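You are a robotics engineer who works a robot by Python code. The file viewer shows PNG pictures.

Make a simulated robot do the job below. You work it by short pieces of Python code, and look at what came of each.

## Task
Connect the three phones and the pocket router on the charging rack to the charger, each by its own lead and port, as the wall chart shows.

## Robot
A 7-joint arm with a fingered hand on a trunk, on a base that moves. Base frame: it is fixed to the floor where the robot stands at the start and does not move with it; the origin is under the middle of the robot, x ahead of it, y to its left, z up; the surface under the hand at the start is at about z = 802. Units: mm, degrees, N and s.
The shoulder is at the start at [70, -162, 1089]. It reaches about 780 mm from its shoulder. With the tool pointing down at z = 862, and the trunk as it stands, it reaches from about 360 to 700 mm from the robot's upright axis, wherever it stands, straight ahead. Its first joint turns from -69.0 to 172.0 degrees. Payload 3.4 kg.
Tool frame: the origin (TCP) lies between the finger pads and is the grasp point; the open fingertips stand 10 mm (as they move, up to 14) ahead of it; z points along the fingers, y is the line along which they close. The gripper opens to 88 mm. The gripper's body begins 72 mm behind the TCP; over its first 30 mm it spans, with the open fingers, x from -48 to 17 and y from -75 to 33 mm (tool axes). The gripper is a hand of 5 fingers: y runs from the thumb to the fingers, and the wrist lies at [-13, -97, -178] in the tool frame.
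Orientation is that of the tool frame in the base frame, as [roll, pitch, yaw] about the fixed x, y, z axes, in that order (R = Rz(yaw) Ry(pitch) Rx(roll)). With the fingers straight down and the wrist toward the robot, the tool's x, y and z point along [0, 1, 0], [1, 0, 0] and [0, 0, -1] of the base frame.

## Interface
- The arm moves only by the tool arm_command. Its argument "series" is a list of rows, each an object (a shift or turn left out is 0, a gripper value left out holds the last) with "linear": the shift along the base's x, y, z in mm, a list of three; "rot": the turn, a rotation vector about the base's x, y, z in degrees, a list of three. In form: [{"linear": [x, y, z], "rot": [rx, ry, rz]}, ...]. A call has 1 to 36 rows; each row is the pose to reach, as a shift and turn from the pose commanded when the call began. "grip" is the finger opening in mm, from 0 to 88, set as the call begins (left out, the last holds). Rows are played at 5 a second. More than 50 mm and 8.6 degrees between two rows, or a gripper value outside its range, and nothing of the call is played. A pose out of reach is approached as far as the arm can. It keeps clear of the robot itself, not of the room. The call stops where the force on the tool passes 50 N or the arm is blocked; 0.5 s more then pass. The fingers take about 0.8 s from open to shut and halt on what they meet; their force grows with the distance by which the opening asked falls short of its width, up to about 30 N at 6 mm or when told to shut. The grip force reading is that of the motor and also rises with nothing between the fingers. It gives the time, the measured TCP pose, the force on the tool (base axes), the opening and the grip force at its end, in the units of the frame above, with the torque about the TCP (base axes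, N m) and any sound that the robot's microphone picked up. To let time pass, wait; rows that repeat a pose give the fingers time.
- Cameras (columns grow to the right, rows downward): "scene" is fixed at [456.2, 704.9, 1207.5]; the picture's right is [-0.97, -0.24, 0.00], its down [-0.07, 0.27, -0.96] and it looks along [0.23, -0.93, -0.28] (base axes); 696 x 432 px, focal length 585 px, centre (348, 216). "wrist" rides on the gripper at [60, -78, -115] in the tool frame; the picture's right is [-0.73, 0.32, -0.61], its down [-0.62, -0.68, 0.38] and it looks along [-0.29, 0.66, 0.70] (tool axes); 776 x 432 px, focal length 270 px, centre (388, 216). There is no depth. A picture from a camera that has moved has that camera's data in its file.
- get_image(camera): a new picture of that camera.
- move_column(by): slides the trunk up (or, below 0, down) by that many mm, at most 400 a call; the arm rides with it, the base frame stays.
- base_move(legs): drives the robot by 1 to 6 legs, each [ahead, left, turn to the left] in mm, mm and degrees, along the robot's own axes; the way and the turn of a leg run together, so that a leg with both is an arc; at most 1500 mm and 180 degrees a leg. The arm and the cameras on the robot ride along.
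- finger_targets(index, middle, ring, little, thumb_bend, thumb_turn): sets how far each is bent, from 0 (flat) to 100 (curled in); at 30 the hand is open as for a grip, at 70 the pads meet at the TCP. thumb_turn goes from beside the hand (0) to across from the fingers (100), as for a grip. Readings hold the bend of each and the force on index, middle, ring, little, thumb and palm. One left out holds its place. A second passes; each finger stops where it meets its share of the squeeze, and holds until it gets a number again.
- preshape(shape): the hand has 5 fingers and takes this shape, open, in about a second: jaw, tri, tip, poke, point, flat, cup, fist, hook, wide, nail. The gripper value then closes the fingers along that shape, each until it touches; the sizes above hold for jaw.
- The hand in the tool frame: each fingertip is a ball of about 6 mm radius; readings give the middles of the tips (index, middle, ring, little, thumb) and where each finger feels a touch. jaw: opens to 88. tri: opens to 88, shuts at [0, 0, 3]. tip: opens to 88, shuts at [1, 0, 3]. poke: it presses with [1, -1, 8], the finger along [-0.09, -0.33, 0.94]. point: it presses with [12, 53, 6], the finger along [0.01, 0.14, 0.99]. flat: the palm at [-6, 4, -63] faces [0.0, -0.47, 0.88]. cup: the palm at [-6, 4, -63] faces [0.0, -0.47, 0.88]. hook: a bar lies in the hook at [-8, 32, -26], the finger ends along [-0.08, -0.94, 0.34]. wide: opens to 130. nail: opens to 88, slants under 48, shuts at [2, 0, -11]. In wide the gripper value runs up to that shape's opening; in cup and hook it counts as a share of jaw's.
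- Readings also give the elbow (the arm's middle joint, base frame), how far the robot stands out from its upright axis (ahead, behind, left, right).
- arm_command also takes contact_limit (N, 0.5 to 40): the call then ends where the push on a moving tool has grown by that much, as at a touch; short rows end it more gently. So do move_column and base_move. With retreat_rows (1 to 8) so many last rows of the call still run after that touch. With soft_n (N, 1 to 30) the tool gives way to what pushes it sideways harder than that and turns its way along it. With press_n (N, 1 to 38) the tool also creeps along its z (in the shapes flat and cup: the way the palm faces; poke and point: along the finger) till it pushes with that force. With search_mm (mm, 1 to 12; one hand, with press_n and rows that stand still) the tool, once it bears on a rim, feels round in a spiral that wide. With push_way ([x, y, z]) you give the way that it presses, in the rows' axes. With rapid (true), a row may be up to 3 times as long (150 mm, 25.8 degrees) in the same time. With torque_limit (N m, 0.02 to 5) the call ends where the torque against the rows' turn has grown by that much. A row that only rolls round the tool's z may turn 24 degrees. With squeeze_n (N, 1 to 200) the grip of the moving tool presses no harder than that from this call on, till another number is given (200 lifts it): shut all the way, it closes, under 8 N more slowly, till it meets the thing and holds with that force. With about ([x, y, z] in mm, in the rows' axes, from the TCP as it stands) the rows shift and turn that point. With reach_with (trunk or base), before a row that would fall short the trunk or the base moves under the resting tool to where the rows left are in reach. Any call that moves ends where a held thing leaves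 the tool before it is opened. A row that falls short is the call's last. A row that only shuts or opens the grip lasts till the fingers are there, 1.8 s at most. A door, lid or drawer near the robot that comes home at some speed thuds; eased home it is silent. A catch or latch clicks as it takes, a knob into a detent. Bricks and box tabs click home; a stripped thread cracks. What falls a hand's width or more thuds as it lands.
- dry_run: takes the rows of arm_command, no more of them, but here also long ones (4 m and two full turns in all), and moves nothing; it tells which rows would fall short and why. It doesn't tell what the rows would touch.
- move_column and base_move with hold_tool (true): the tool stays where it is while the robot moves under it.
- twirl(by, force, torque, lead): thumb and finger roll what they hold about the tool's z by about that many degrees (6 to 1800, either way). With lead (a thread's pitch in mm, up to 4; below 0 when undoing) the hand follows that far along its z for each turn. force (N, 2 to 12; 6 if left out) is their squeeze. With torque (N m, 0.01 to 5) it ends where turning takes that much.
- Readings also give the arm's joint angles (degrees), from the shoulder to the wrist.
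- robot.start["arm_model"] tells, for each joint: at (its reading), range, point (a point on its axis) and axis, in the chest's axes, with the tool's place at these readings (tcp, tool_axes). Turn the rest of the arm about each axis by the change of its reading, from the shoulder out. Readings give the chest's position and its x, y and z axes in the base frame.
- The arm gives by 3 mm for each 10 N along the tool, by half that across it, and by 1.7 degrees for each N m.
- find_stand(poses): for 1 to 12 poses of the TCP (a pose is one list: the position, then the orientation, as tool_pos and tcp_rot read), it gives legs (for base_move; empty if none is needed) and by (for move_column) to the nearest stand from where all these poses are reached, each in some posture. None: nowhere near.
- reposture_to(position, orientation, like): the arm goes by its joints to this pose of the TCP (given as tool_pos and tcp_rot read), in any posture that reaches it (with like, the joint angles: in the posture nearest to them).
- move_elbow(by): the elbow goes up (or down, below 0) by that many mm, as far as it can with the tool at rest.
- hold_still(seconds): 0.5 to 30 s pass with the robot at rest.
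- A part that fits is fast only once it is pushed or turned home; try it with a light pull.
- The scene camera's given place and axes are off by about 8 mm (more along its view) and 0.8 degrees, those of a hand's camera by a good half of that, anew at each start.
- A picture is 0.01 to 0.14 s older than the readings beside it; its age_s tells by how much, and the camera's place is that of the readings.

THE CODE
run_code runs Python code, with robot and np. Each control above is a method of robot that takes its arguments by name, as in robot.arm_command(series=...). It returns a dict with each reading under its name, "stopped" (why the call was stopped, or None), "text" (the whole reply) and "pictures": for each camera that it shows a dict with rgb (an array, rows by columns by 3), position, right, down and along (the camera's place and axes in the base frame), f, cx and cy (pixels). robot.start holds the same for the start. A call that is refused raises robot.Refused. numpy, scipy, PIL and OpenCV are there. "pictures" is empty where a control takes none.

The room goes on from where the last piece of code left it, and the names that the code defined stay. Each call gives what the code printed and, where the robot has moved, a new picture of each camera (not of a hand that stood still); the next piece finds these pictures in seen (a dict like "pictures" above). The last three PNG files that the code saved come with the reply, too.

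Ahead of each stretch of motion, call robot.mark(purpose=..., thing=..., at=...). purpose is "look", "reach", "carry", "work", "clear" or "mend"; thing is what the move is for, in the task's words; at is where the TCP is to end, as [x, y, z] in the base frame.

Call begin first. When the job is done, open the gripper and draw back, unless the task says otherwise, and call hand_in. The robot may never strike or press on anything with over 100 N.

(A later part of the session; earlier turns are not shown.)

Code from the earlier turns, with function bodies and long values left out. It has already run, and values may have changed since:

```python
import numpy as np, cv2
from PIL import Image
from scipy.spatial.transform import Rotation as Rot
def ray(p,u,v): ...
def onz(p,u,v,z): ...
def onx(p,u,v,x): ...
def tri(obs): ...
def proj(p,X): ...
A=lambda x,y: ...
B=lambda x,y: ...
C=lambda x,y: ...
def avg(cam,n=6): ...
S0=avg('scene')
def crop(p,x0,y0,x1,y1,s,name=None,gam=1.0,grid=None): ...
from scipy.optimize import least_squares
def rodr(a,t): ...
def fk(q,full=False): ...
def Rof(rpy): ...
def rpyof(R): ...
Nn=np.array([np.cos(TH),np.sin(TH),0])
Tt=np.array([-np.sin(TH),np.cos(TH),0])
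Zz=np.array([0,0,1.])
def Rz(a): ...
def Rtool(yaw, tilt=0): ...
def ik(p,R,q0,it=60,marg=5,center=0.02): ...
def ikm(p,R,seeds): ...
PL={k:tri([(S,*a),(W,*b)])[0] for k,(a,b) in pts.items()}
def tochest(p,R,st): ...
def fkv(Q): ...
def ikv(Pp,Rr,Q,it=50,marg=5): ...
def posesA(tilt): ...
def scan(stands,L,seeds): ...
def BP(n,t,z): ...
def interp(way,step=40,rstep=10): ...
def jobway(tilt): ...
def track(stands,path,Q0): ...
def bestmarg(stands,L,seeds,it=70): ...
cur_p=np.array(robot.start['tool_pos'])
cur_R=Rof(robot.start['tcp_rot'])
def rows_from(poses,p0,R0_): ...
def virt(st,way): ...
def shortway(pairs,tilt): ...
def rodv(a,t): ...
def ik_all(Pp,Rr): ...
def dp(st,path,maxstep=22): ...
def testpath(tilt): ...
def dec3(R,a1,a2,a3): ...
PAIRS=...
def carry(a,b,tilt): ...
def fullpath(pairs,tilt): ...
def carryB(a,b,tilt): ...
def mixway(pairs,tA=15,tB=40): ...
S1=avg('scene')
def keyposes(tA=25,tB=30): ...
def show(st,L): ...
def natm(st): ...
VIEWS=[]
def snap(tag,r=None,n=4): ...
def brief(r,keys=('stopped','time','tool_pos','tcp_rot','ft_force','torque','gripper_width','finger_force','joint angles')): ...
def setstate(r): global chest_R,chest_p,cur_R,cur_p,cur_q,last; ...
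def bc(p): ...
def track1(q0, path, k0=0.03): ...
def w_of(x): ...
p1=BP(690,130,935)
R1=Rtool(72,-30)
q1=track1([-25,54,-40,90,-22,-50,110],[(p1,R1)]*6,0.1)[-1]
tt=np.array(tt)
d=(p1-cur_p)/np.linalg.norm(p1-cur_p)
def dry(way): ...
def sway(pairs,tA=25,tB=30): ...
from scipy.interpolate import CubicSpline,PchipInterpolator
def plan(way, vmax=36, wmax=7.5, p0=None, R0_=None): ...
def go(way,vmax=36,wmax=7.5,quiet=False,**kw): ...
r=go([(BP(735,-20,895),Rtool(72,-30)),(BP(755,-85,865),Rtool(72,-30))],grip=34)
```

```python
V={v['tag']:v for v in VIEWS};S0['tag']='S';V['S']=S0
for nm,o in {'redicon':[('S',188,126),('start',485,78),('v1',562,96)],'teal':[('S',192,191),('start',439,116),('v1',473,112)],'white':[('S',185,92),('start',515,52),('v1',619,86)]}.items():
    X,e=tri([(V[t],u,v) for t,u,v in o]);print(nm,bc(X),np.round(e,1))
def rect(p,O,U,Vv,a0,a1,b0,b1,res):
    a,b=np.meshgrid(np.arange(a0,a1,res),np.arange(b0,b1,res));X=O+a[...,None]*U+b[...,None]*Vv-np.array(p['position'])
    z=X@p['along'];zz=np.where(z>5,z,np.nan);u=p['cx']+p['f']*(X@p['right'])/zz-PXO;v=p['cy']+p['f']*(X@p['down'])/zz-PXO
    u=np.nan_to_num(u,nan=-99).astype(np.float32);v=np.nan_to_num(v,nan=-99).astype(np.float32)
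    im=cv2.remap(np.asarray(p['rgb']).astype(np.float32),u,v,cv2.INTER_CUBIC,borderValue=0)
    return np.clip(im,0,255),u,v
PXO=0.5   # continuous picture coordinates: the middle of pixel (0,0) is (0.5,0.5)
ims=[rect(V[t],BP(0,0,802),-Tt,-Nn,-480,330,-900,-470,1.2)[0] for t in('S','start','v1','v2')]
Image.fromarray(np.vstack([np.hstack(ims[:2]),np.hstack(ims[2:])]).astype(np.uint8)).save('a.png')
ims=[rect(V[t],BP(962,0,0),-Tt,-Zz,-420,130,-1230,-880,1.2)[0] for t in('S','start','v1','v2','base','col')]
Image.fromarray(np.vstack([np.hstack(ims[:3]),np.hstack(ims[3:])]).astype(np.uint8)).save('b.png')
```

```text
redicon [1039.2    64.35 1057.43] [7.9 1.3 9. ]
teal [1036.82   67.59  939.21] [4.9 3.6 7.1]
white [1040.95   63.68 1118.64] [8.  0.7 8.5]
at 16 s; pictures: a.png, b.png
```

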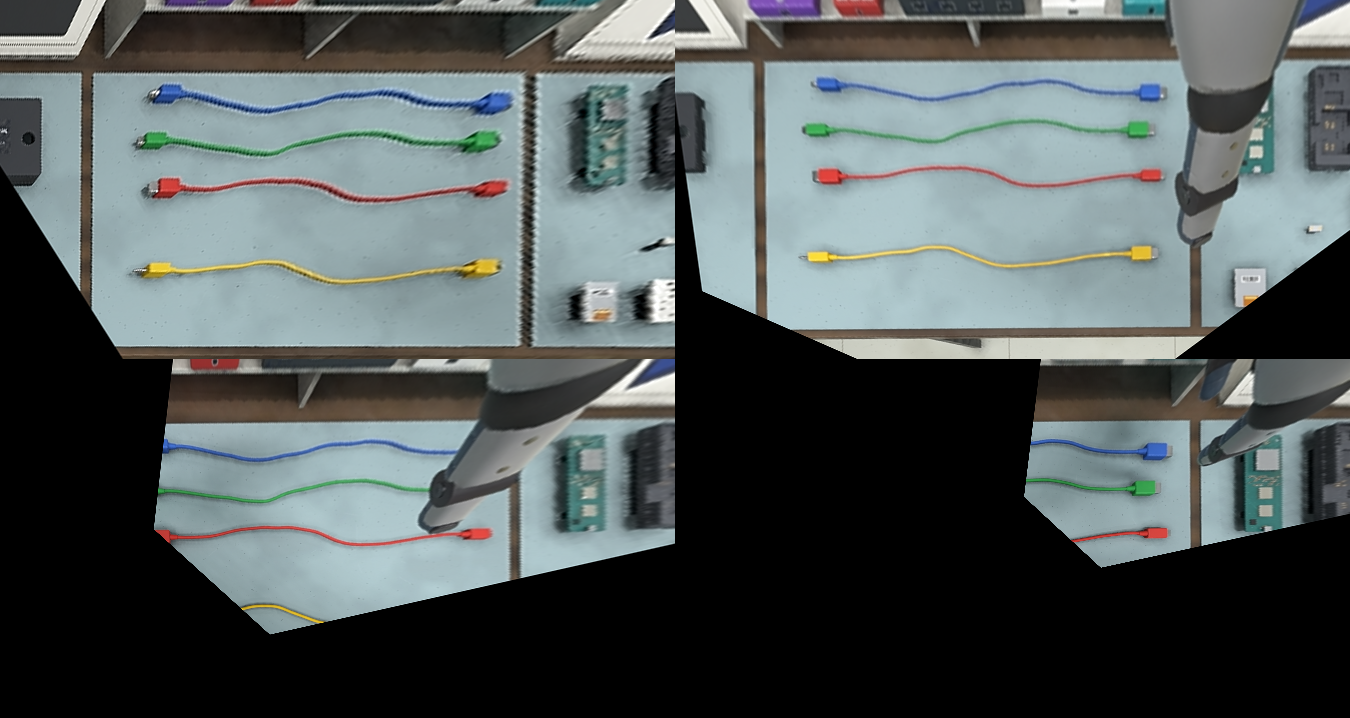

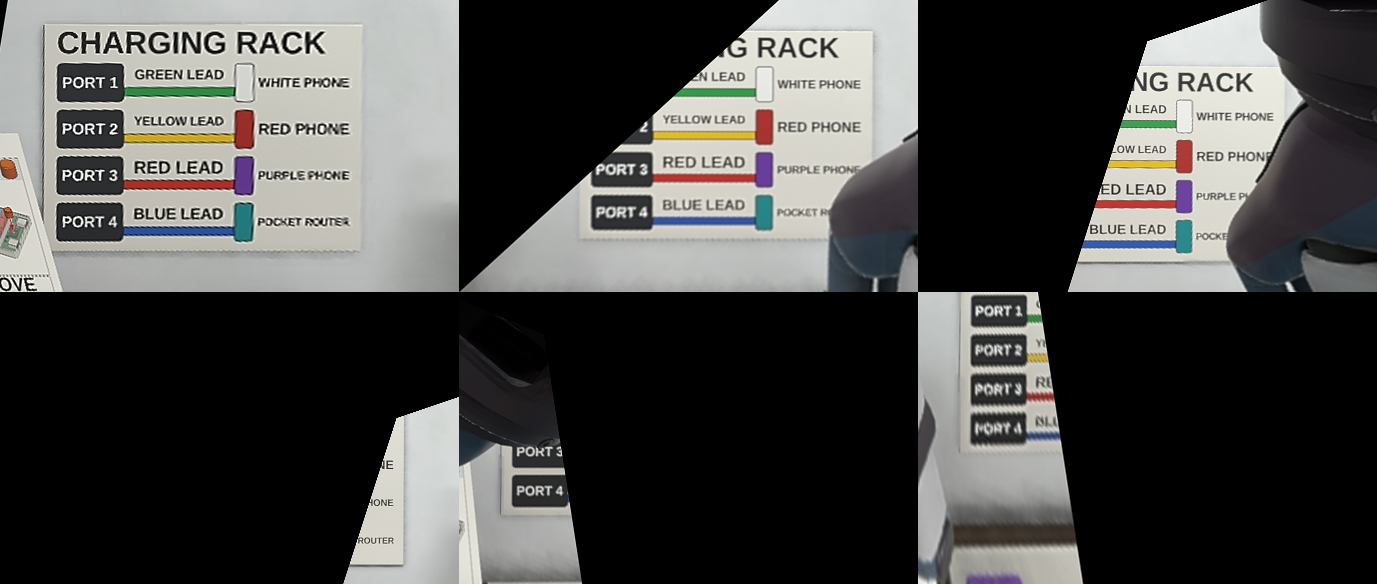

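```python
HM=np.ones((432,776),np.uint8)
cv2.fillPoly(HM,[np.array([(376,222),(392,188),(455,143),(500,143),(620,186),(700,152),(776,140),(776,432),(552,432),(534,350),(480,292),(405,330),(340,362),(322,342),(342,300),(345,275),(385,262)],np.int32)],0)
CAL={'w':np.zeros(6),'S':np.zeros(6),'v':{}}
def camof(p,dw=None,dv=None):
    Rc=np.array([p['right'],p['down'],p['along']],float).T;u_,s_,v_=np.linalg.svd(Rc);Rc=u_@v_;o=np.array(p['position'],float)
    if p['f']>400: d=CAL['S'] if dw is None else dw
    else:
        d=CAL['w'] if dw is None else dw
        e=CAL['v'].get(p.get('tag'),np.zeros(6)) if dv is None else dv
        o=o+e[:3];Rc=Rot.from_rotvec(np.radians(e[3:])).as_matrix()@Rc
    return o+Rc@d[:3],Rc@Rot.from_rotvec(np.radians(d[3:])).as_matrix()
def cal(p):
    o,Rc=camof(p);q=dict(p);q['position']=o;q['right'],q['down'],q['along']=Rc.T;return q
PLANES={'chart':dict(O=BP(1040,0,0),U=-Tt,V=-Zz,box=(-330,170,-1230,-860),res=1.0,half=22),
        'mat':dict(O=BP(0,0,802),U=-Tt,V=-Nn,box=(-900,400,-850,-490),res=0.8,half=30)}
def rgray(p,pl,name):
    c=cal(p);im,u,v=rect(c,pl['O'],pl['U'],pl['V'],*pl['box'],pl['res'])
    H,Wd=p['rgb'].shape[:2];m=(u>2)&(u<Wd-3)&(v>2)&(v<H-3)
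    if p['f']<400:m&=cv2.remap(HM,u,v,cv2.INTER_NEAREST)>0
    if 'mask' in p:m&=cv2.remap(p['mask'],u,v,cv2.INTER_NEAREST)>0
    g=im.mean(2)
    J=np.stack([np.gradient(u,axis=1),np.gradient(u,axis=0),np.gradient(v,axis=1),np.gradient(v,axis=0)],-1).reshape(u.shape+(2,2))
    fr=(J**2).sum((2,3));det=np.abs(J[...,0,0]*J[...,1,1]-J[...,0,1]*J[...,1,0]);smin=np.sqrt(np.maximum(0,(fr-np.sqrt(np.maximum(0,fr**2-4*det**2)))/2))
    if name=='mat':
        ok=(im[...,2]-im[...,0]>8)&(im[...,2]-im[...,0]<45)&(np.abs(im[...,2]-im[...,1])<16)&(g>90)
        m&=cv2.erode(ok.astype(np.uint8),np.ones((9,9),np.uint8))>0
        m&=smin/pl['res']>0.3
        mf=m.astype(np.float32);bg=cv2.GaussianBlur(g*mf,(0,0),4)/(cv2.GaussianBlur(mf,(0,0),4)+1e-6)
        g=cv2.GaussianBlur((g-bg)*mf,(0,0),1.2)
    else:
        g=cv2.GaussianBlur(g,(0,0),1.2)-cv2.GaussianBlur(g,(0,0),10);m&=smin/pl['res']>0.15
    return g.astype(np.float32),m,c
def subpix(R_):
    y,x=np.unravel_index(R_.argmax(),R_.shape)
    if y in(0,R_.shape[0]-1) or x in(0,R_.shape[1]-1):return None
    A_=R_[y-1:y+2,x-1:x+2].astype(float);g=np.array([(A_[1,2]-A_[1,0])/2,(A_[2,1]-A_[0,1])/2])
    H=np.array([[A_[1,2]+A_[1,0]-2*A_[1,1],(A_[2,2]+A_[0,0]-A_[0,2]-A_[2,0])/4],[0,A_[2,1]+A_[0,1]-2*A_[1,1]]]);H[1,0]=H[0,1]
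    ev=np.linalg.eigvalsh(H)
    if ev.max()>-2e-3:return None
    d=-np.linalg.solve(H,g)
    if np.abs(d).max()>1:return None
    return x+d[0],y+d[1],R_[y,x]
def match(name,tags,rad=25,thr=0.6):
    pl=PLANES[name];G={t:rgray(V[t],pl,name) for t in tags};h=pl['half'];rr=int(rad/pl['res']);out=[]
    H,Wd=G[tags[0]][0].shape;need=0.97 if name!='mat' else 0.55
    def X(x,y):return pl['O']+(pl['box'][0]+x*pl['res'])*pl['U']+(pl['box'][2]+y*pl['res'])*pl['V']
    pad={t:cv2.copyMakeBorder(G[t][0]*G[t][1],rr,rr,rr,rr,cv2.BORDER_CONSTANT) for t in tags}
    for y in range(h,H-h-1,int(h*1.2)):
        for x in range(h,Wd-h-1,int(h*1.2)):
            vis=[t for t in tags if G[t][1][y-h:y+h+1,x-h:x+h+1].mean()>need]
            if len(vis)<2:continue
            ref=vis[0];T=G[ref][0][y-h:y+h+1,x-h:x+h+1]*G[ref][1][y-h:y+h+1,x-h:x+h+1]
            if T.std()<(4 if name!='mat' else 0.15):continue
            ob={ref:proj(G[ref][2],X(x,y))}
            for t in vis[1:]:
                s=subpix(cv2.matchTemplate(pad[t][y-h:y+h+1+2*rr,x-h:x+h+1+2*rr],T,cv2.TM_CCOEFF_NORMED))
                if s and s[2]>thr: ob[t]=proj(G[t][2],X(x+s[0]-rr,y+s[1]-rr))
            if len(ob)>1:out.append(dict(plane=name,X=X(x,y),ob=ob))
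    return out
from collections import Counter
F=match('chart',['v1','v2','base','start','col','S'],30,0.75)+match('mat',['start','v1','v2','base','col','S'],22,0.55)
print(Counter((f['plane'],t) for f in F for t in f['ob']))
g=[rgray(V[t],PLANES['mat'],'mat')[0] for t in('start','v1','v2')]
Image.fromarray(np.clip(128+np.vstack(g)*25,0,255).astype(np.uint8)).save('a.png')
```

```text
Counter({('chart', 'S'): 154, ('chart', 'start'): 114, ('mat', 'start'): 103, ('mat', 'col'): 90, ('mat', 'base'): 86, ('chart', 'v1'): 69, ('mat', 'v1'): 52, ('mat', 'S'): 47, ('chart', 'col'): 41, ('chart', 'v2'): 10, ('chart', 'base'): 5, ('mat', 'v2'): 2})
at 16 s; pictures: a.png
```

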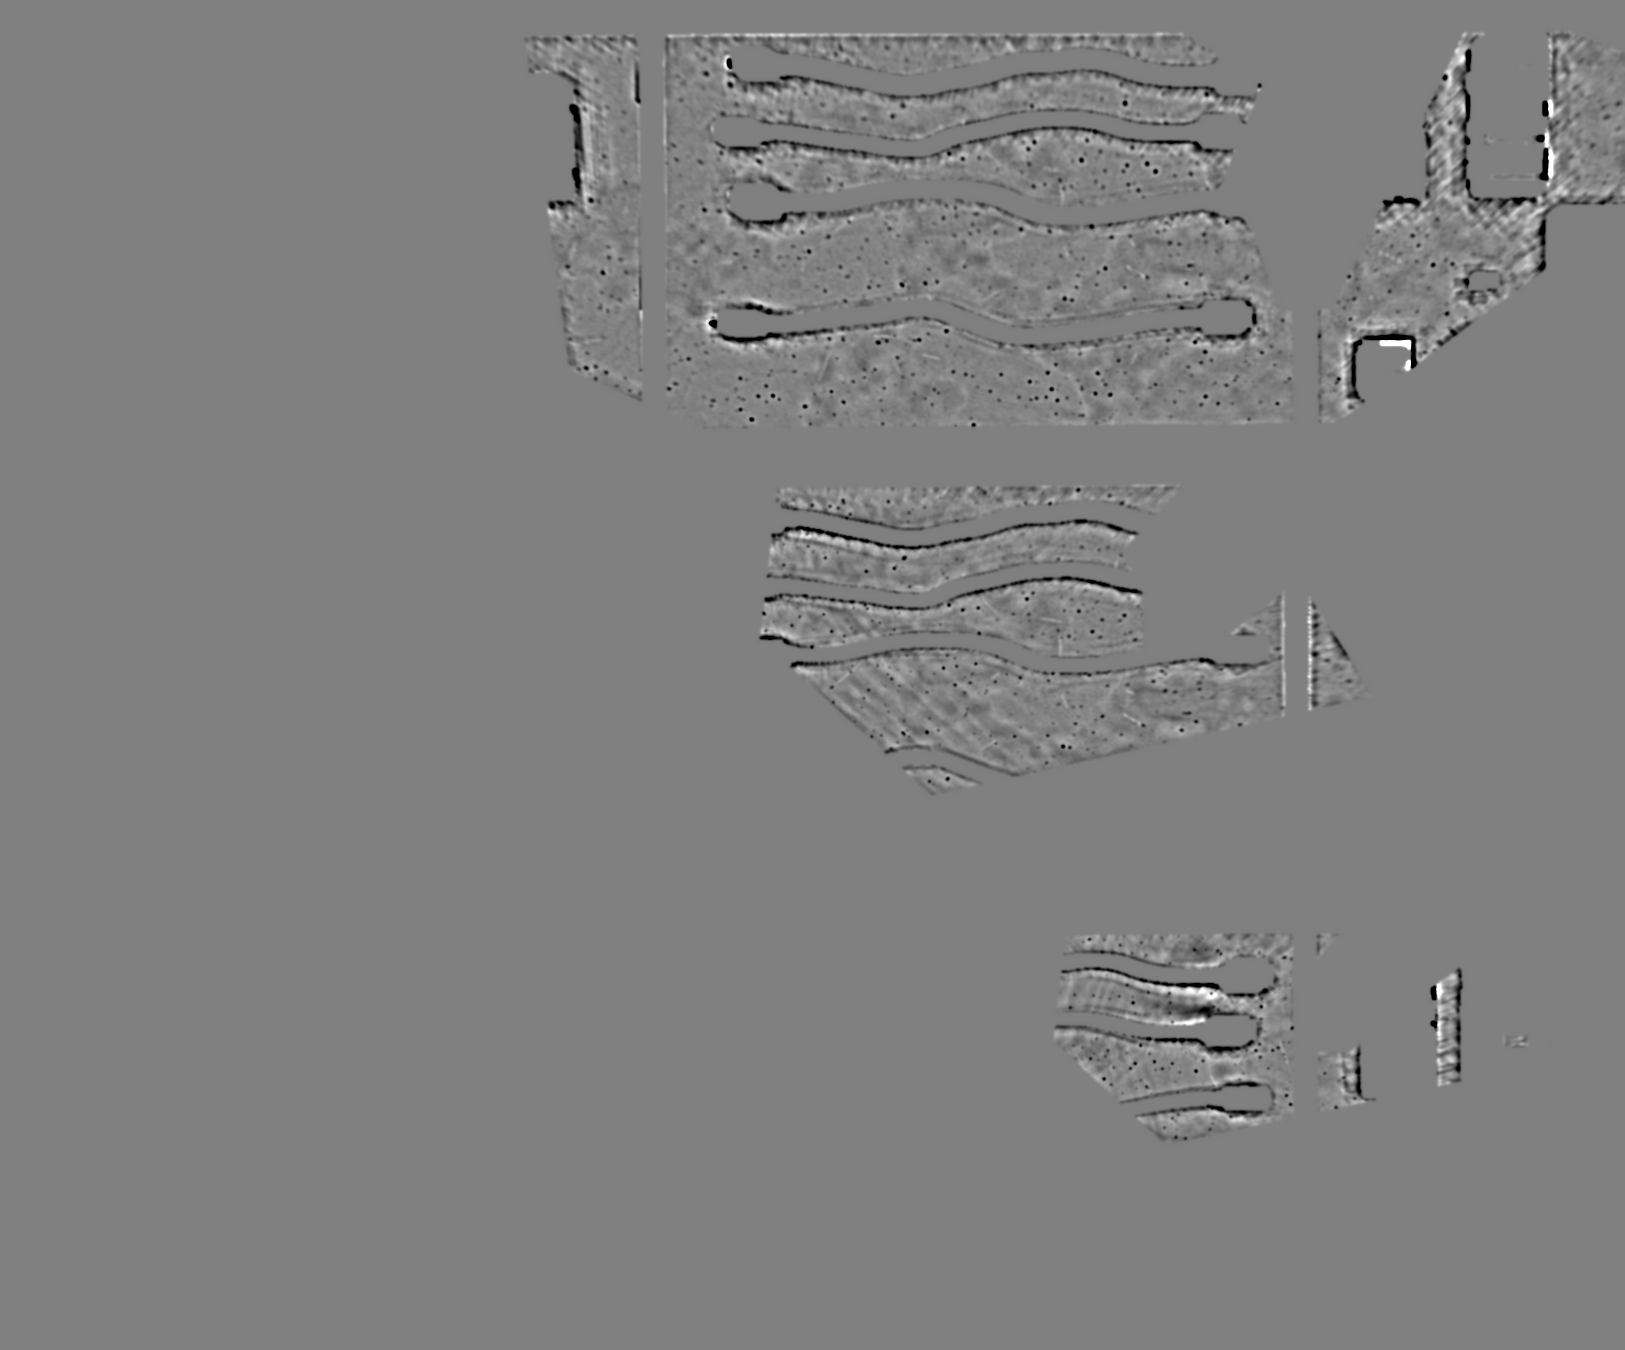

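```python
from scipy import ndimage as ndi
from scipy.spatial import cKDTree
CAL['mat']=np.array([802.]);CAL['chart']=np.array([1040.,0.])
SPK={}
def specks(t):
    if t in SPK:return SPK[t]
    p=V[t];im=np.asarray(p['rgb']).astype(np.float32);g=im.mean(2)
    ok=(im[...,2]-im[...,0]>6)&(im[...,2]-im[...,0]<45)&(np.abs(im[...,2]-im[...,1])<16)&(g>70)
    ok=cv2.erode(ok.astype(np.uint8),np.ones((7,7),np.uint8))>0
    if p['f']<400: ok&=HM>0
    d=cv2.GaussianBlur(g,(0,0),2.4)-cv2.GaussianBlur(g,(0,0),0.9)
    mx=(d==ndi.maximum_filter(d,5))&(d>1.0)&ok;out=[]
    for y,x in zip(*np.where(mx)):
        if y<5 or x<5 or y>g.shape[0]-6 or x>g.shape[1]-6:continue
        w=d[y-1:y+2,x-1:x+2];hxx=w[1,0]+w[1,2]-2*w[1,1];hyy=w[0,1]+w[2,1]-2*w[1,1];hxy=(w[2,2]+w[0,0]-w[0,2]-w[2,0])/4
        H=np.array([[hxx,hxy],[hxy,hyy]]);ev=np.linalg.eigvalsh(H)
        if ev[1]>-0.05 or ev[1]/ev[0]<0.2:continue
        s=-np.linalg.solve(H,[(w[1,2]-w[1,0])/2,(w[2,1]-w[0,1])/2]);out.append((x+s[0]+0.5,y+s[1]+0.5,d[y,x]))
    SPK[t]=np.array(out).reshape(-1,3);return SPK[t]
def speckmatch(tags,rad=25,tol=1.5):
    Pn={}
    for t in tags:
        c=cal(V[t]);s=specks(t);X=np.array([onz(c,u,v,CAL['mat'][0]) for u,v,_ in s]).reshape(-1,3)
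        k=(np.linalg.norm(X-c['position'],axis=1)<1000)&((X-c['position'])@c['along']>0)&(X@Nn>495)&(X@Nn<830);Pn[t]=(X[k],s[k])
    out=[]
    for i,a in enumerate(tags):
        for b in tags[i+1:]:
            Xa,sa=Pn[a];Xb,sb=Pn[b]
            if len(Xa)<3 or len(Xb)<3:continue
            prs=[(j,k) for j,l in enumerate(cKDTree(Xb).query_ball_point(Xa,rad)) for k in l]
            if len(prs)<5:continue
            prs=np.array(prs);D=Xb[prs[:,1]]-Xa[prs[:,0]];Z=np.c_[D[:,:2]/tol,Xa[prs[:,0],:2]/90]
            cnt=np.array([len(l) for l in cKDTree(Z).query_ball_point(Z,1.0)])
            if cnt.max()<5:continue
            sel=np.linalg.norm(Z-Z[cnt.argmax()],axis=1)<1.2;Am=np.c_[np.ones(len(prs)),(Xa[prs[:,0],:2]-Xa[prs[cnt.argmax(),0],:2])/100]
            for it in range(6):
                co=np.linalg.solve(Am[sel].T@Am[sel]+np.diag([0,.3,.3]),Am[sel].T@D[sel,:2]);sel=np.linalg.norm(Am@co-D[:,:2],axis=1)<tol
                if sel.sum()<3:break
            if cnt.max()<2.2*np.percentile(cnt,75)+1 and rad>5:continue
            for j,k in prs[sel]:out.append(dict(plane='mat',X=Xa[j],ob={a:sa[j,:2],b:sb[k,:2]}))
    return out
MAN=[]
def solve(F,show=True,fixv=False):
    tags=sorted({t for f in F for t in f['ob']});wt=[t for t in tags if V[t]['f']<400]
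    fi=np.array([i for i,f in enumerate(F) for t in f['ob']]);ti=np.array([tags.index(t) for f in F for t in f['ob']]);uv=np.array([f['ob'][t] for f in F for t in f['ob']],float)
    kind=np.array([{'mat':0,'chart':1,None:2}[f['plane']] for f in F]);sig=np.array([F[i].get('sig',0.4) for i in fi])
    fs=np.array([V[t]['f'] for t in tags]);cs=np.array([[V[t]['cx'],V[t]['cy']] for t in tags]);dc=np.c_[(uv-cs[ti])/fs[ti,None],np.ones(len(ti))]
    def unpack(x):
        return x[:6],x[6:12],x[12],x[13:15],x[15:].reshape(-1,6)
    def core(x):
        w,s,zm,ch,vv=unpack(x);cams=[camof(V[t],w,vv[wt.index(t)]) if t in wt else camof(V[t],s) for t in tags]
        O=np.array([c[0] for c in cams])[ti];Rc=np.array([c[1] for c in cams])[ti];d=np.einsum('nij,nj->ni',Rc,dc);d/=np.linalg.norm(d,axis=1)[:,None]
        X0=np.array([f['X'] for f in F])[fi];wg=(fs[ti]/np.linalg.norm(X0-O,axis=1)/sig)**2
        M=(np.eye(3)-d[:,:,None]*d[:,None,:])*wg[:,None,None];A_=np.zeros((len(F),3,3));b=np.zeros((len(F),3));np.add.at(A_,fi,M);np.add.at(b,fi,np.einsum('nij,nj->ni',M,O))
        nc=Rz(ch[1])@Nn
        for k,(nv,dv) in enumerate([(Zz,zm),(nc,ch[0])]):A_[kind==k]+=1e3*np.outer(nv,nv);b[kind==k]+=1e3*nv*dv
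        X=np.linalg.solve(A_,b[...,None])[...,0];q=np.einsum('nji,nj->ni',Rc,X[fi]-O)
        return (q[:,:2]/q[:,2:]-dc[:,:2])*fs[ti,None],X
    sv=np.tile([.3,.3,.3,.08,.08,.08],(len(wt),1))
    if 'start' in wt:sv[wt.index('start')]=[1.5,1.5,.5,.1,.1,.15]
    def fun(x):
        e=core(x)[0]/sig[:,None];n2=(e**2).sum(1);e=e*np.sqrt(np.log1p(n2/4)*4/(n2+1e-9))[:,None]*0.6
        w,s,zm,ch,vv=unpack(x)
        return np.r_[e.ravel(),w/[3,3,4,.45,.45,.45],s/[6,6,10,.8,.8,.8],(zm-MATZ[0])/MATZ[1],(vv/sv).ravel()]
    x0=np.r_[CAL['w'],CAL['S'],CAL['mat'],CAL['chart'],np.concatenate([CAL['v'].get(t,np.zeros(6)) for t in wt])]
    s_=least_squares(fun,x0,x_scale='jac',max_nfev=40);w,s,zm,ch,vv=unpack(s_.x);sd_=np.sqrt(np.diag(np.linalg.inv(s_.jac.T@s_.jac)))
    CAL.update(w=w,S=s,mat=np.array([zm]),chart=ch);CAL['v'].update(dict(zip(wt,vv)));e,X=core(s_.x)
    for f,x in zip(F,X):f['X']=x
    PLANES['chart'].update(O=Rz(ch[1])@Nn*ch[0],U=-Rz(ch[1])@Tt);PLANES['mat']['O']=BP(0,0,zm)
    if show:
        print('w',w,sd_[:6]);print('S',s,sd_[6:12]);print('mat',round(zm,2),sd_[12].round(2),'chart',ch)
        for i,t in enumerate(tags):print(' ',t,(ti==i).sum(),np.median(np.linalg.norm(e[ti==i],axis=1)).round(2),CAL['v'].get(t))
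    return e,fi,ti,tags
MATZ=(802,1.5)
Fs=speckmatch(['start','v1','v2','base','col','S']);print(Counter(tuple(f['ob']) for f in Fs))
Fc=[f for f in F if f['plane']=='chart']
_=solve(Fs+Fc)
Fs=speckmatch(['start','v1','v2','base','col','S'],4,1.3);Fc=match('chart',['v1','v2','base','start','col','S'],8,0.8);print(Counter(tuple(f['ob']) for f in Fs))
_=solve(Fs+Fc)
```

```text
Counter({('start', 'S'): 75, ('start', 'v1'): 64, ('base', 'col'): 49, ('v1', 'v2'): 20, ('start', 'col'): 19, ('v1', 'S'): 18, ('start', 'v2'): 10})
w [  2.01   1.7  -11.34  -0.13  -0.09  -0.3 ] [1.35 1.38 0.74 0.08 0.08 0.07]
S [-4.75 -2.37  2.62 -0.14 -0.55 -0.51] [1.71 1.57 1.24 0.06 0.1  0.05]
mat 801.23 1.21 chart [1054.63    0.75]
  S 247 0.12 None
  base 54 0.12 [-0.02 -0.07 -0.13 -0.04  0.02  0.02]
  col 109 0.14 [ 0.03  0.04  0.17  0.01 -0.04  0.01]
  start 282 0.13 [-0.86 -0.56 -0.03  0.    0.03  0.12]
  v1 171 0.14 [ 0.02 -0.28  0.04 -0.02 -0.04 -0.06]
  v2 40 0.17 [-0.02  0.34 -0.04  0.04 -0.01  0.02]
Counter({('start', 'S'): 74, ('start', 'v1'): 62, ('base', 'col'): 51, ('v1', 'S'): 27, ('start', 'col'): 19, ('v1', 'v2'): 19, ('start', 'v2'): 14, ('base', 'S'): 9, ('col', 'S'): 9})
w [  2.07   1.9  -11.34  -0.14  -0.11  -0.3 ] [1.33 1.34 0.72 0.08 0.07 0.07]
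S [-4.02 -2.38  3.17 -0.15 -0.59 -0.51] [1.59 1.52 1.13 0.06 0.09 0.05]
mat 801.23 1.21 chart [1054.53    0.76]
  S 289 0.06 None
  base 68 0.12 [-0.02 -0.08 -0.15 -0.05  0.04  0.01]
  col 135 0.11 [ 0.04  0.04  0.2   0.   -0.03  0.01]
  start 290 0.11 [-0.82 -0.45 -0.05 -0.01  0.03  0.12]
  v1 188 0.11 [ 0.04 -0.3   0.04 -0.02 -0.03 -0.04]
  v2 42 0.14 [-0.04  0.36 -0.05  0.04 -0.03  0.02]
at 16 s; pictures: none, as the robot has not moved
```

```python
def zoom(p,x0,y0,x1,y1,s,gam=1.0):
    im=crop(p,x0,y0,x1,y1,s,None,gam).copy();return im,(lambda uv:(int(round((uv[0]-x0)*s)),int(round((uv[1]-y0)*s))))
def drawtips(p,im,m):
    c=cal(p)
    for k in (0,4):
        X=p['tp']+p['tR']@p['tips'][k];u=proj(c,X);rad=6*c['f']/((X-c['position'])@c['along']);cv2.circle(im,m(u),int(abs(m(u+[rad,0])[0]-m(u)[0])),(255,255,0),1)
ims=[]
for t in('v1','v2'):
    im,m=zoom(V[t],310,180,440,370,6,0.6);drawtips(V[t],im,m);ims.append(im)
Image.fromarray(np.hstack(ims)).save('a.png')
TH=np.radians(-17.74);Nn=np.array([np.cos(TH),np.sin(TH),0]);Tt=np.array([-np.sin(TH),np.cos(TH),0]);CAL['chart'][1]=0.0
def gridim(im,a0,b0,res,step,sa=1,sb=1):
    im=np.clip(im,0,255).astype(np.uint8).copy();H,Wd=im.shape[:2]
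    for a in np.arange(np.ceil(a0/step)*step,a0+Wd*res,step):
        x=int(round((a-a0)/res));cv2.line(im,(x,0),(x,8),(255,255,0),1);cv2.putText(im,'%d'%(a*sa),(x-12,20),0,0.38,(255,255,0),1)
        for b in np.arange(np.ceil(b0/step)*step,b0+H*res,step):cv2.drawMarker(im,(x,int(round((b-b0)/res))),(255,255,0),cv2.MARKER_CROSS,5,1)
    for b in np.arange(np.ceil(b0/step)*step,b0+H*res,step):
        y=int(round((b-b0)/res));cv2.putText(im,'%d'%(b*sb),(2,y+4),0,0.38,(255,255,0),1)
    return im
def top(p,z,n0,n1,t0,t1,res,step=10,gam=1):
    im=rect(cal(p),BP(0,0,z),-Tt,-Nn,-t1,-t0,-n1,-n0,res)[0];return gridim(255*(im/255)**gam,-t1,-n1,res,step,-1,-1)
def front(p,n,z0,z1,t0,t1,res,step=10,gam=0.6):
    im=rect(cal(p),BP(n,0,0),-Tt,-Zz,-t1,-t0,-z1,-z0,res)[0];return gridim(255*(im/255)**gam,-t1,-z1,res,step,-1,-1)
Image.fromarray(np.hstack([top(V[t],809,660,850,-140,-60,0.18) for t in('v2','start','S')])).save('b.png')
Image.fromarray(np.vstack([front(V[t],835,825,895,-130,330,0.3) for t in('v1','v2','start','S','col')])).save('c.png')
```

```text
at 16 s; pictures: a.png, b.png, c.png
```

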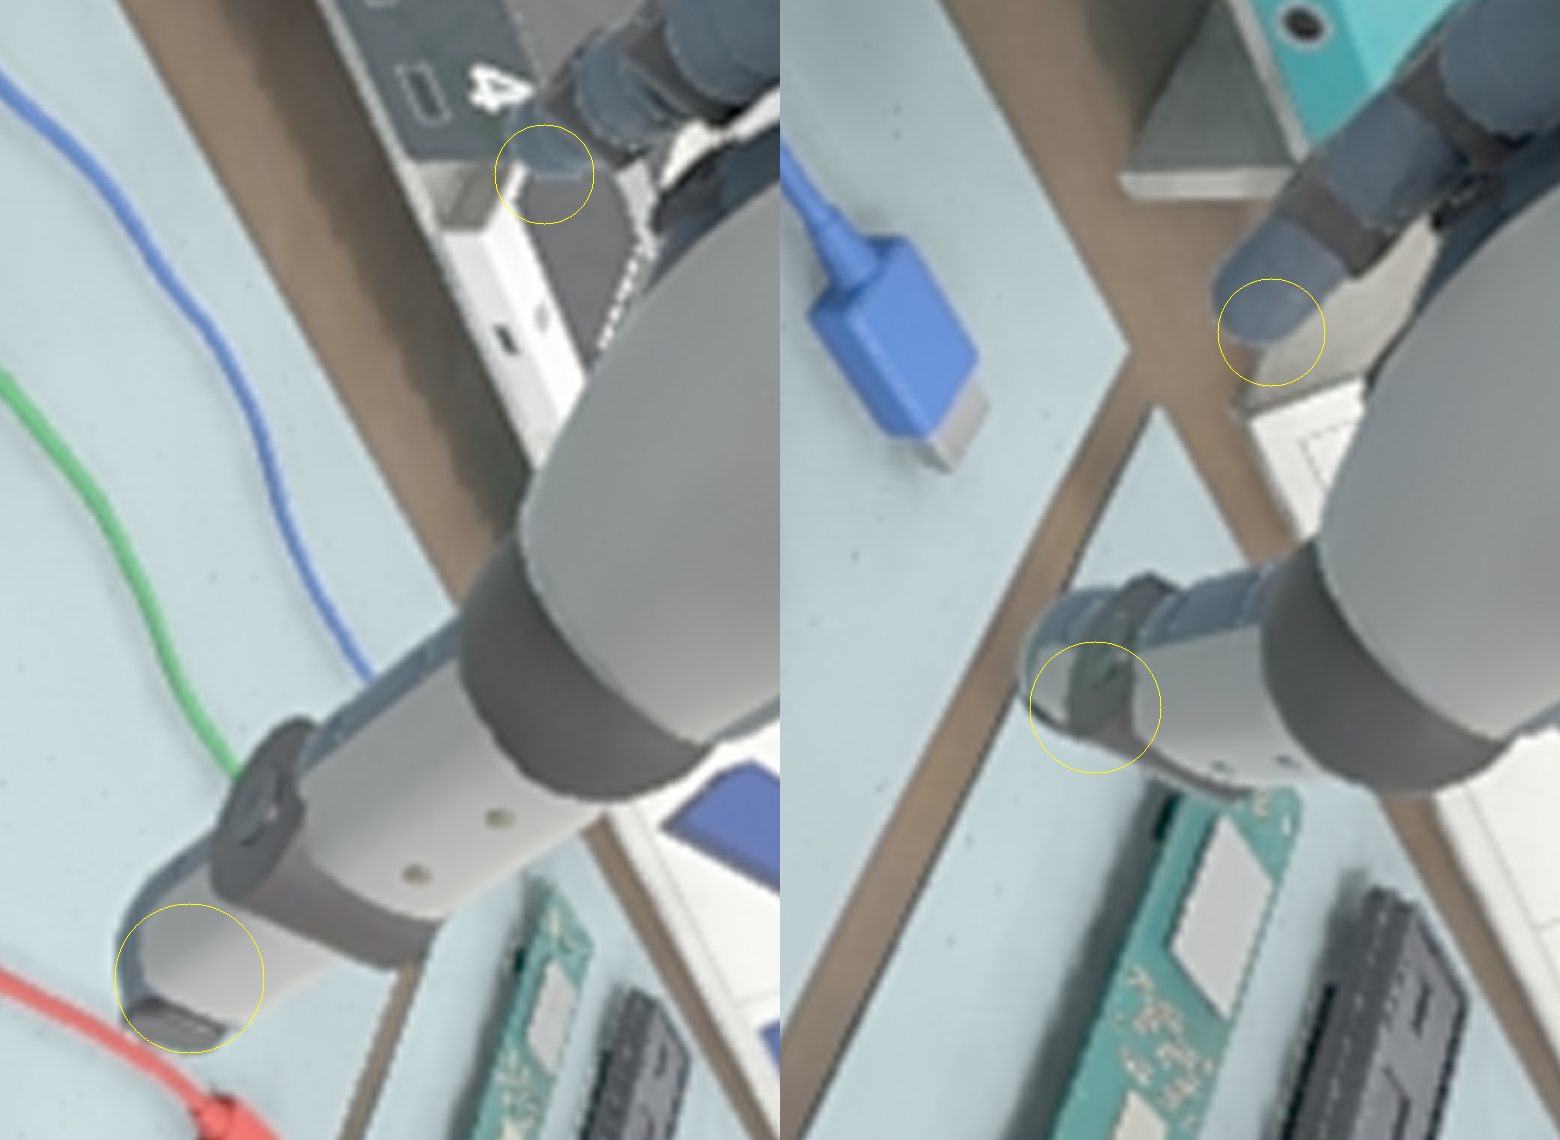

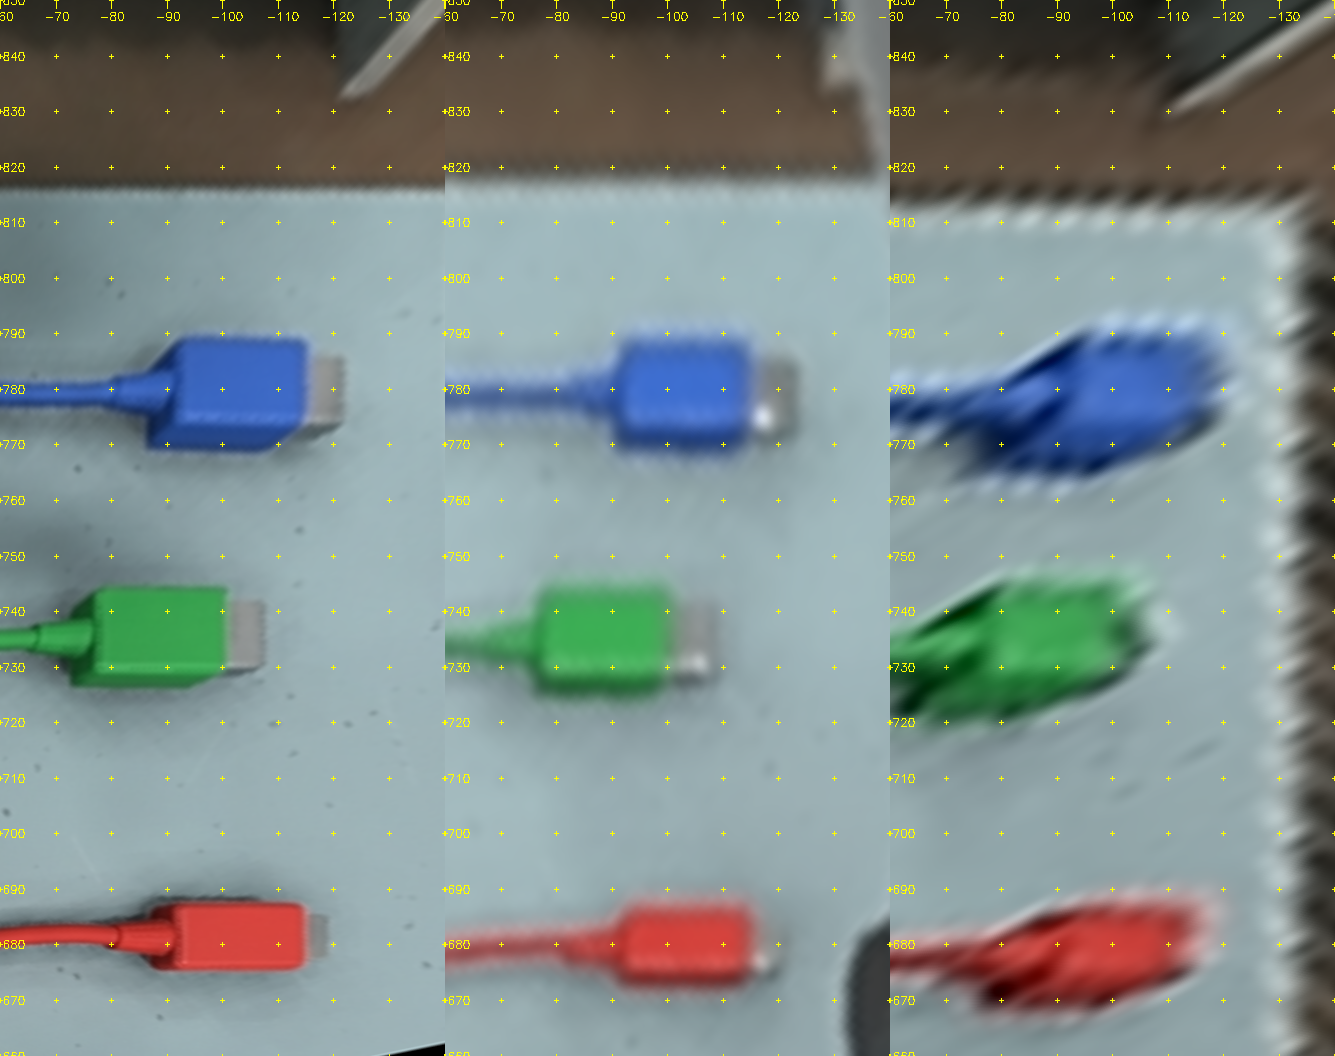

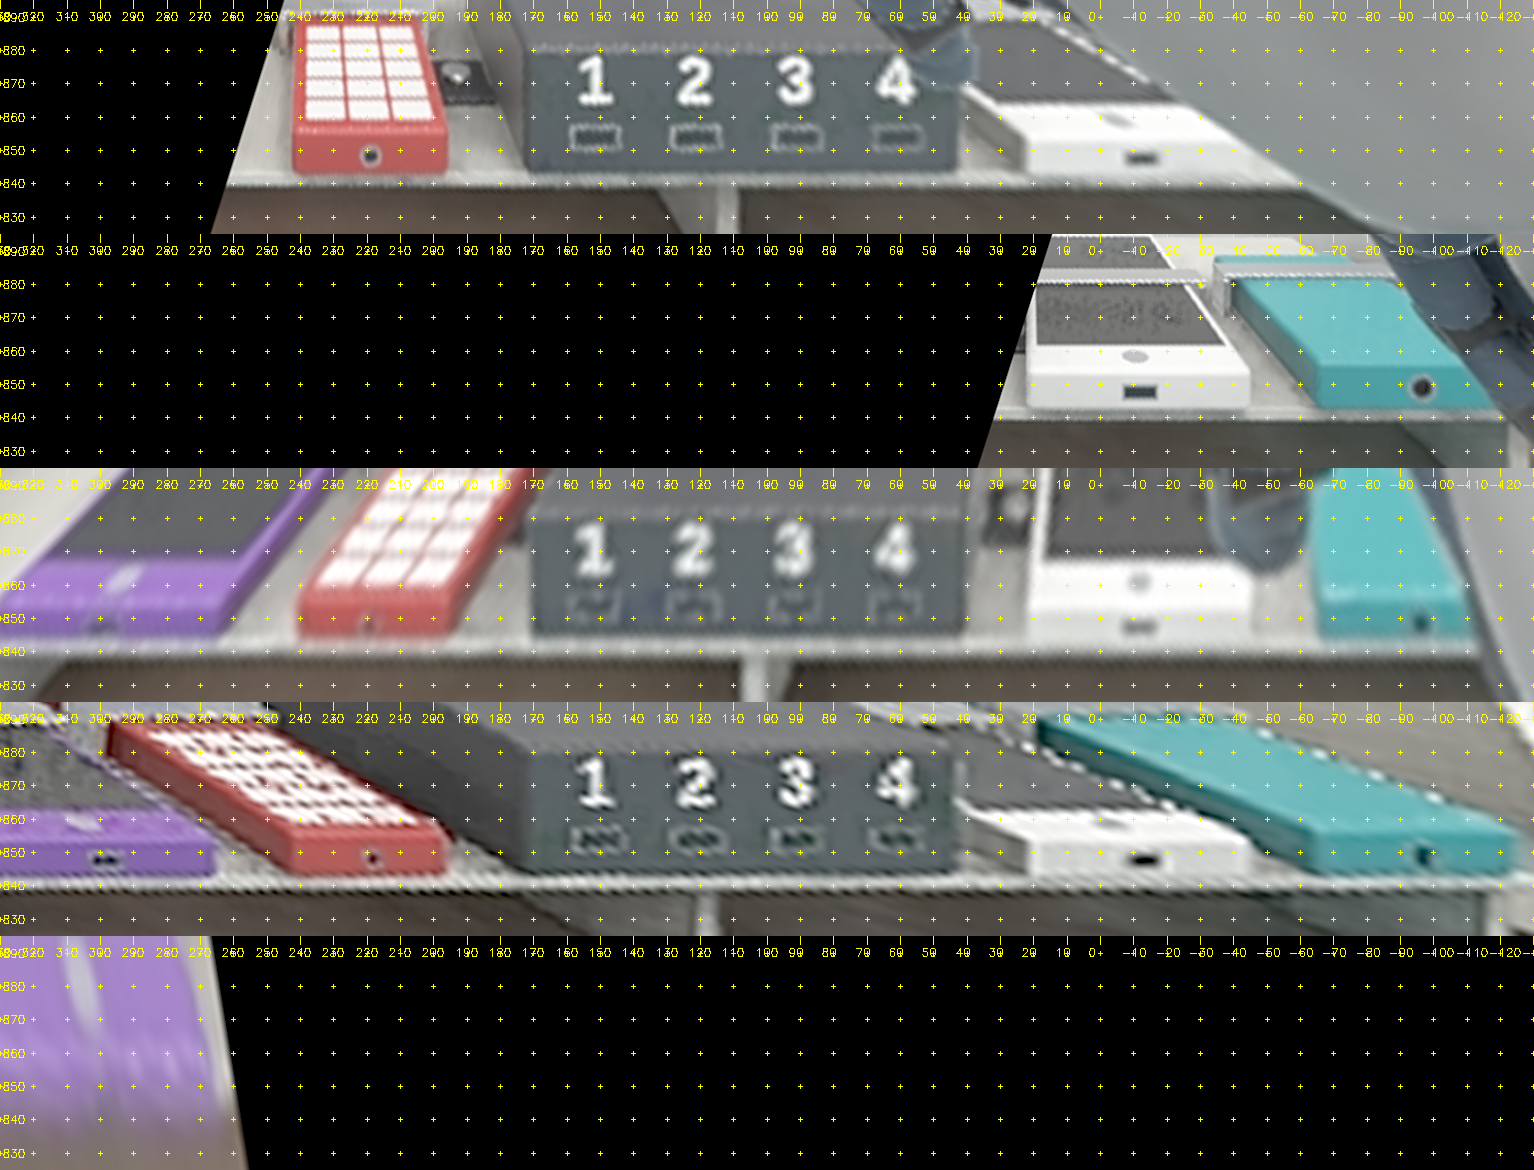

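```python
S2=avg('scene');S2.update(tp=cur_p,tR=cur_R,tips=np.array(last['fingertips']))
S1.update(tp=V['start']['tp'],tR=V['start']['tR'],tips=V['start']['tips'])
im,m=zoom(S1,420,85,520,140,14,0.6);drawtips(S1,im,m);Image.fromarray(im).save('a.png')
im,m=zoom(S2,325,195,405,250,16,0.6);drawtips(S2,im,m);Image.fromarray(im).save('b.png')
ims=[]
for t in('col','v2'):
    im,m=zoom(V[t],320,180,440,365,6,0.5);drawtips(V[t],im,m);ims.append(im)
Image.fromarray(np.hstack(ims)).save('c.png')
for t in ('start','col','v1','v2'):
    p=V[t];print(t,p['tR'].T@(p['position']-p['tp']),p['tR'].T@p['along'],p['tR'].T@p['right'])
```

```text
start [  60.   -75.7 -115.2] [-0.29  0.66  0.7 ] [-0.73  0.32 -0.61]
col [  60.82  -75.3  -115.36] [-0.29  0.66  0.7 ] [-0.72  0.32 -0.61]
v1 [  59.82  -77.46 -118.34] [-0.29  0.66  0.7 ] [-0.73  0.32 -0.61]
v2 [  60.28  -77.54 -116.45] [-0.29  0.66  0.7 ] [-0.72  0.32 -0.61]
at 16 s; pictures: a.png, b.png, c.png
```

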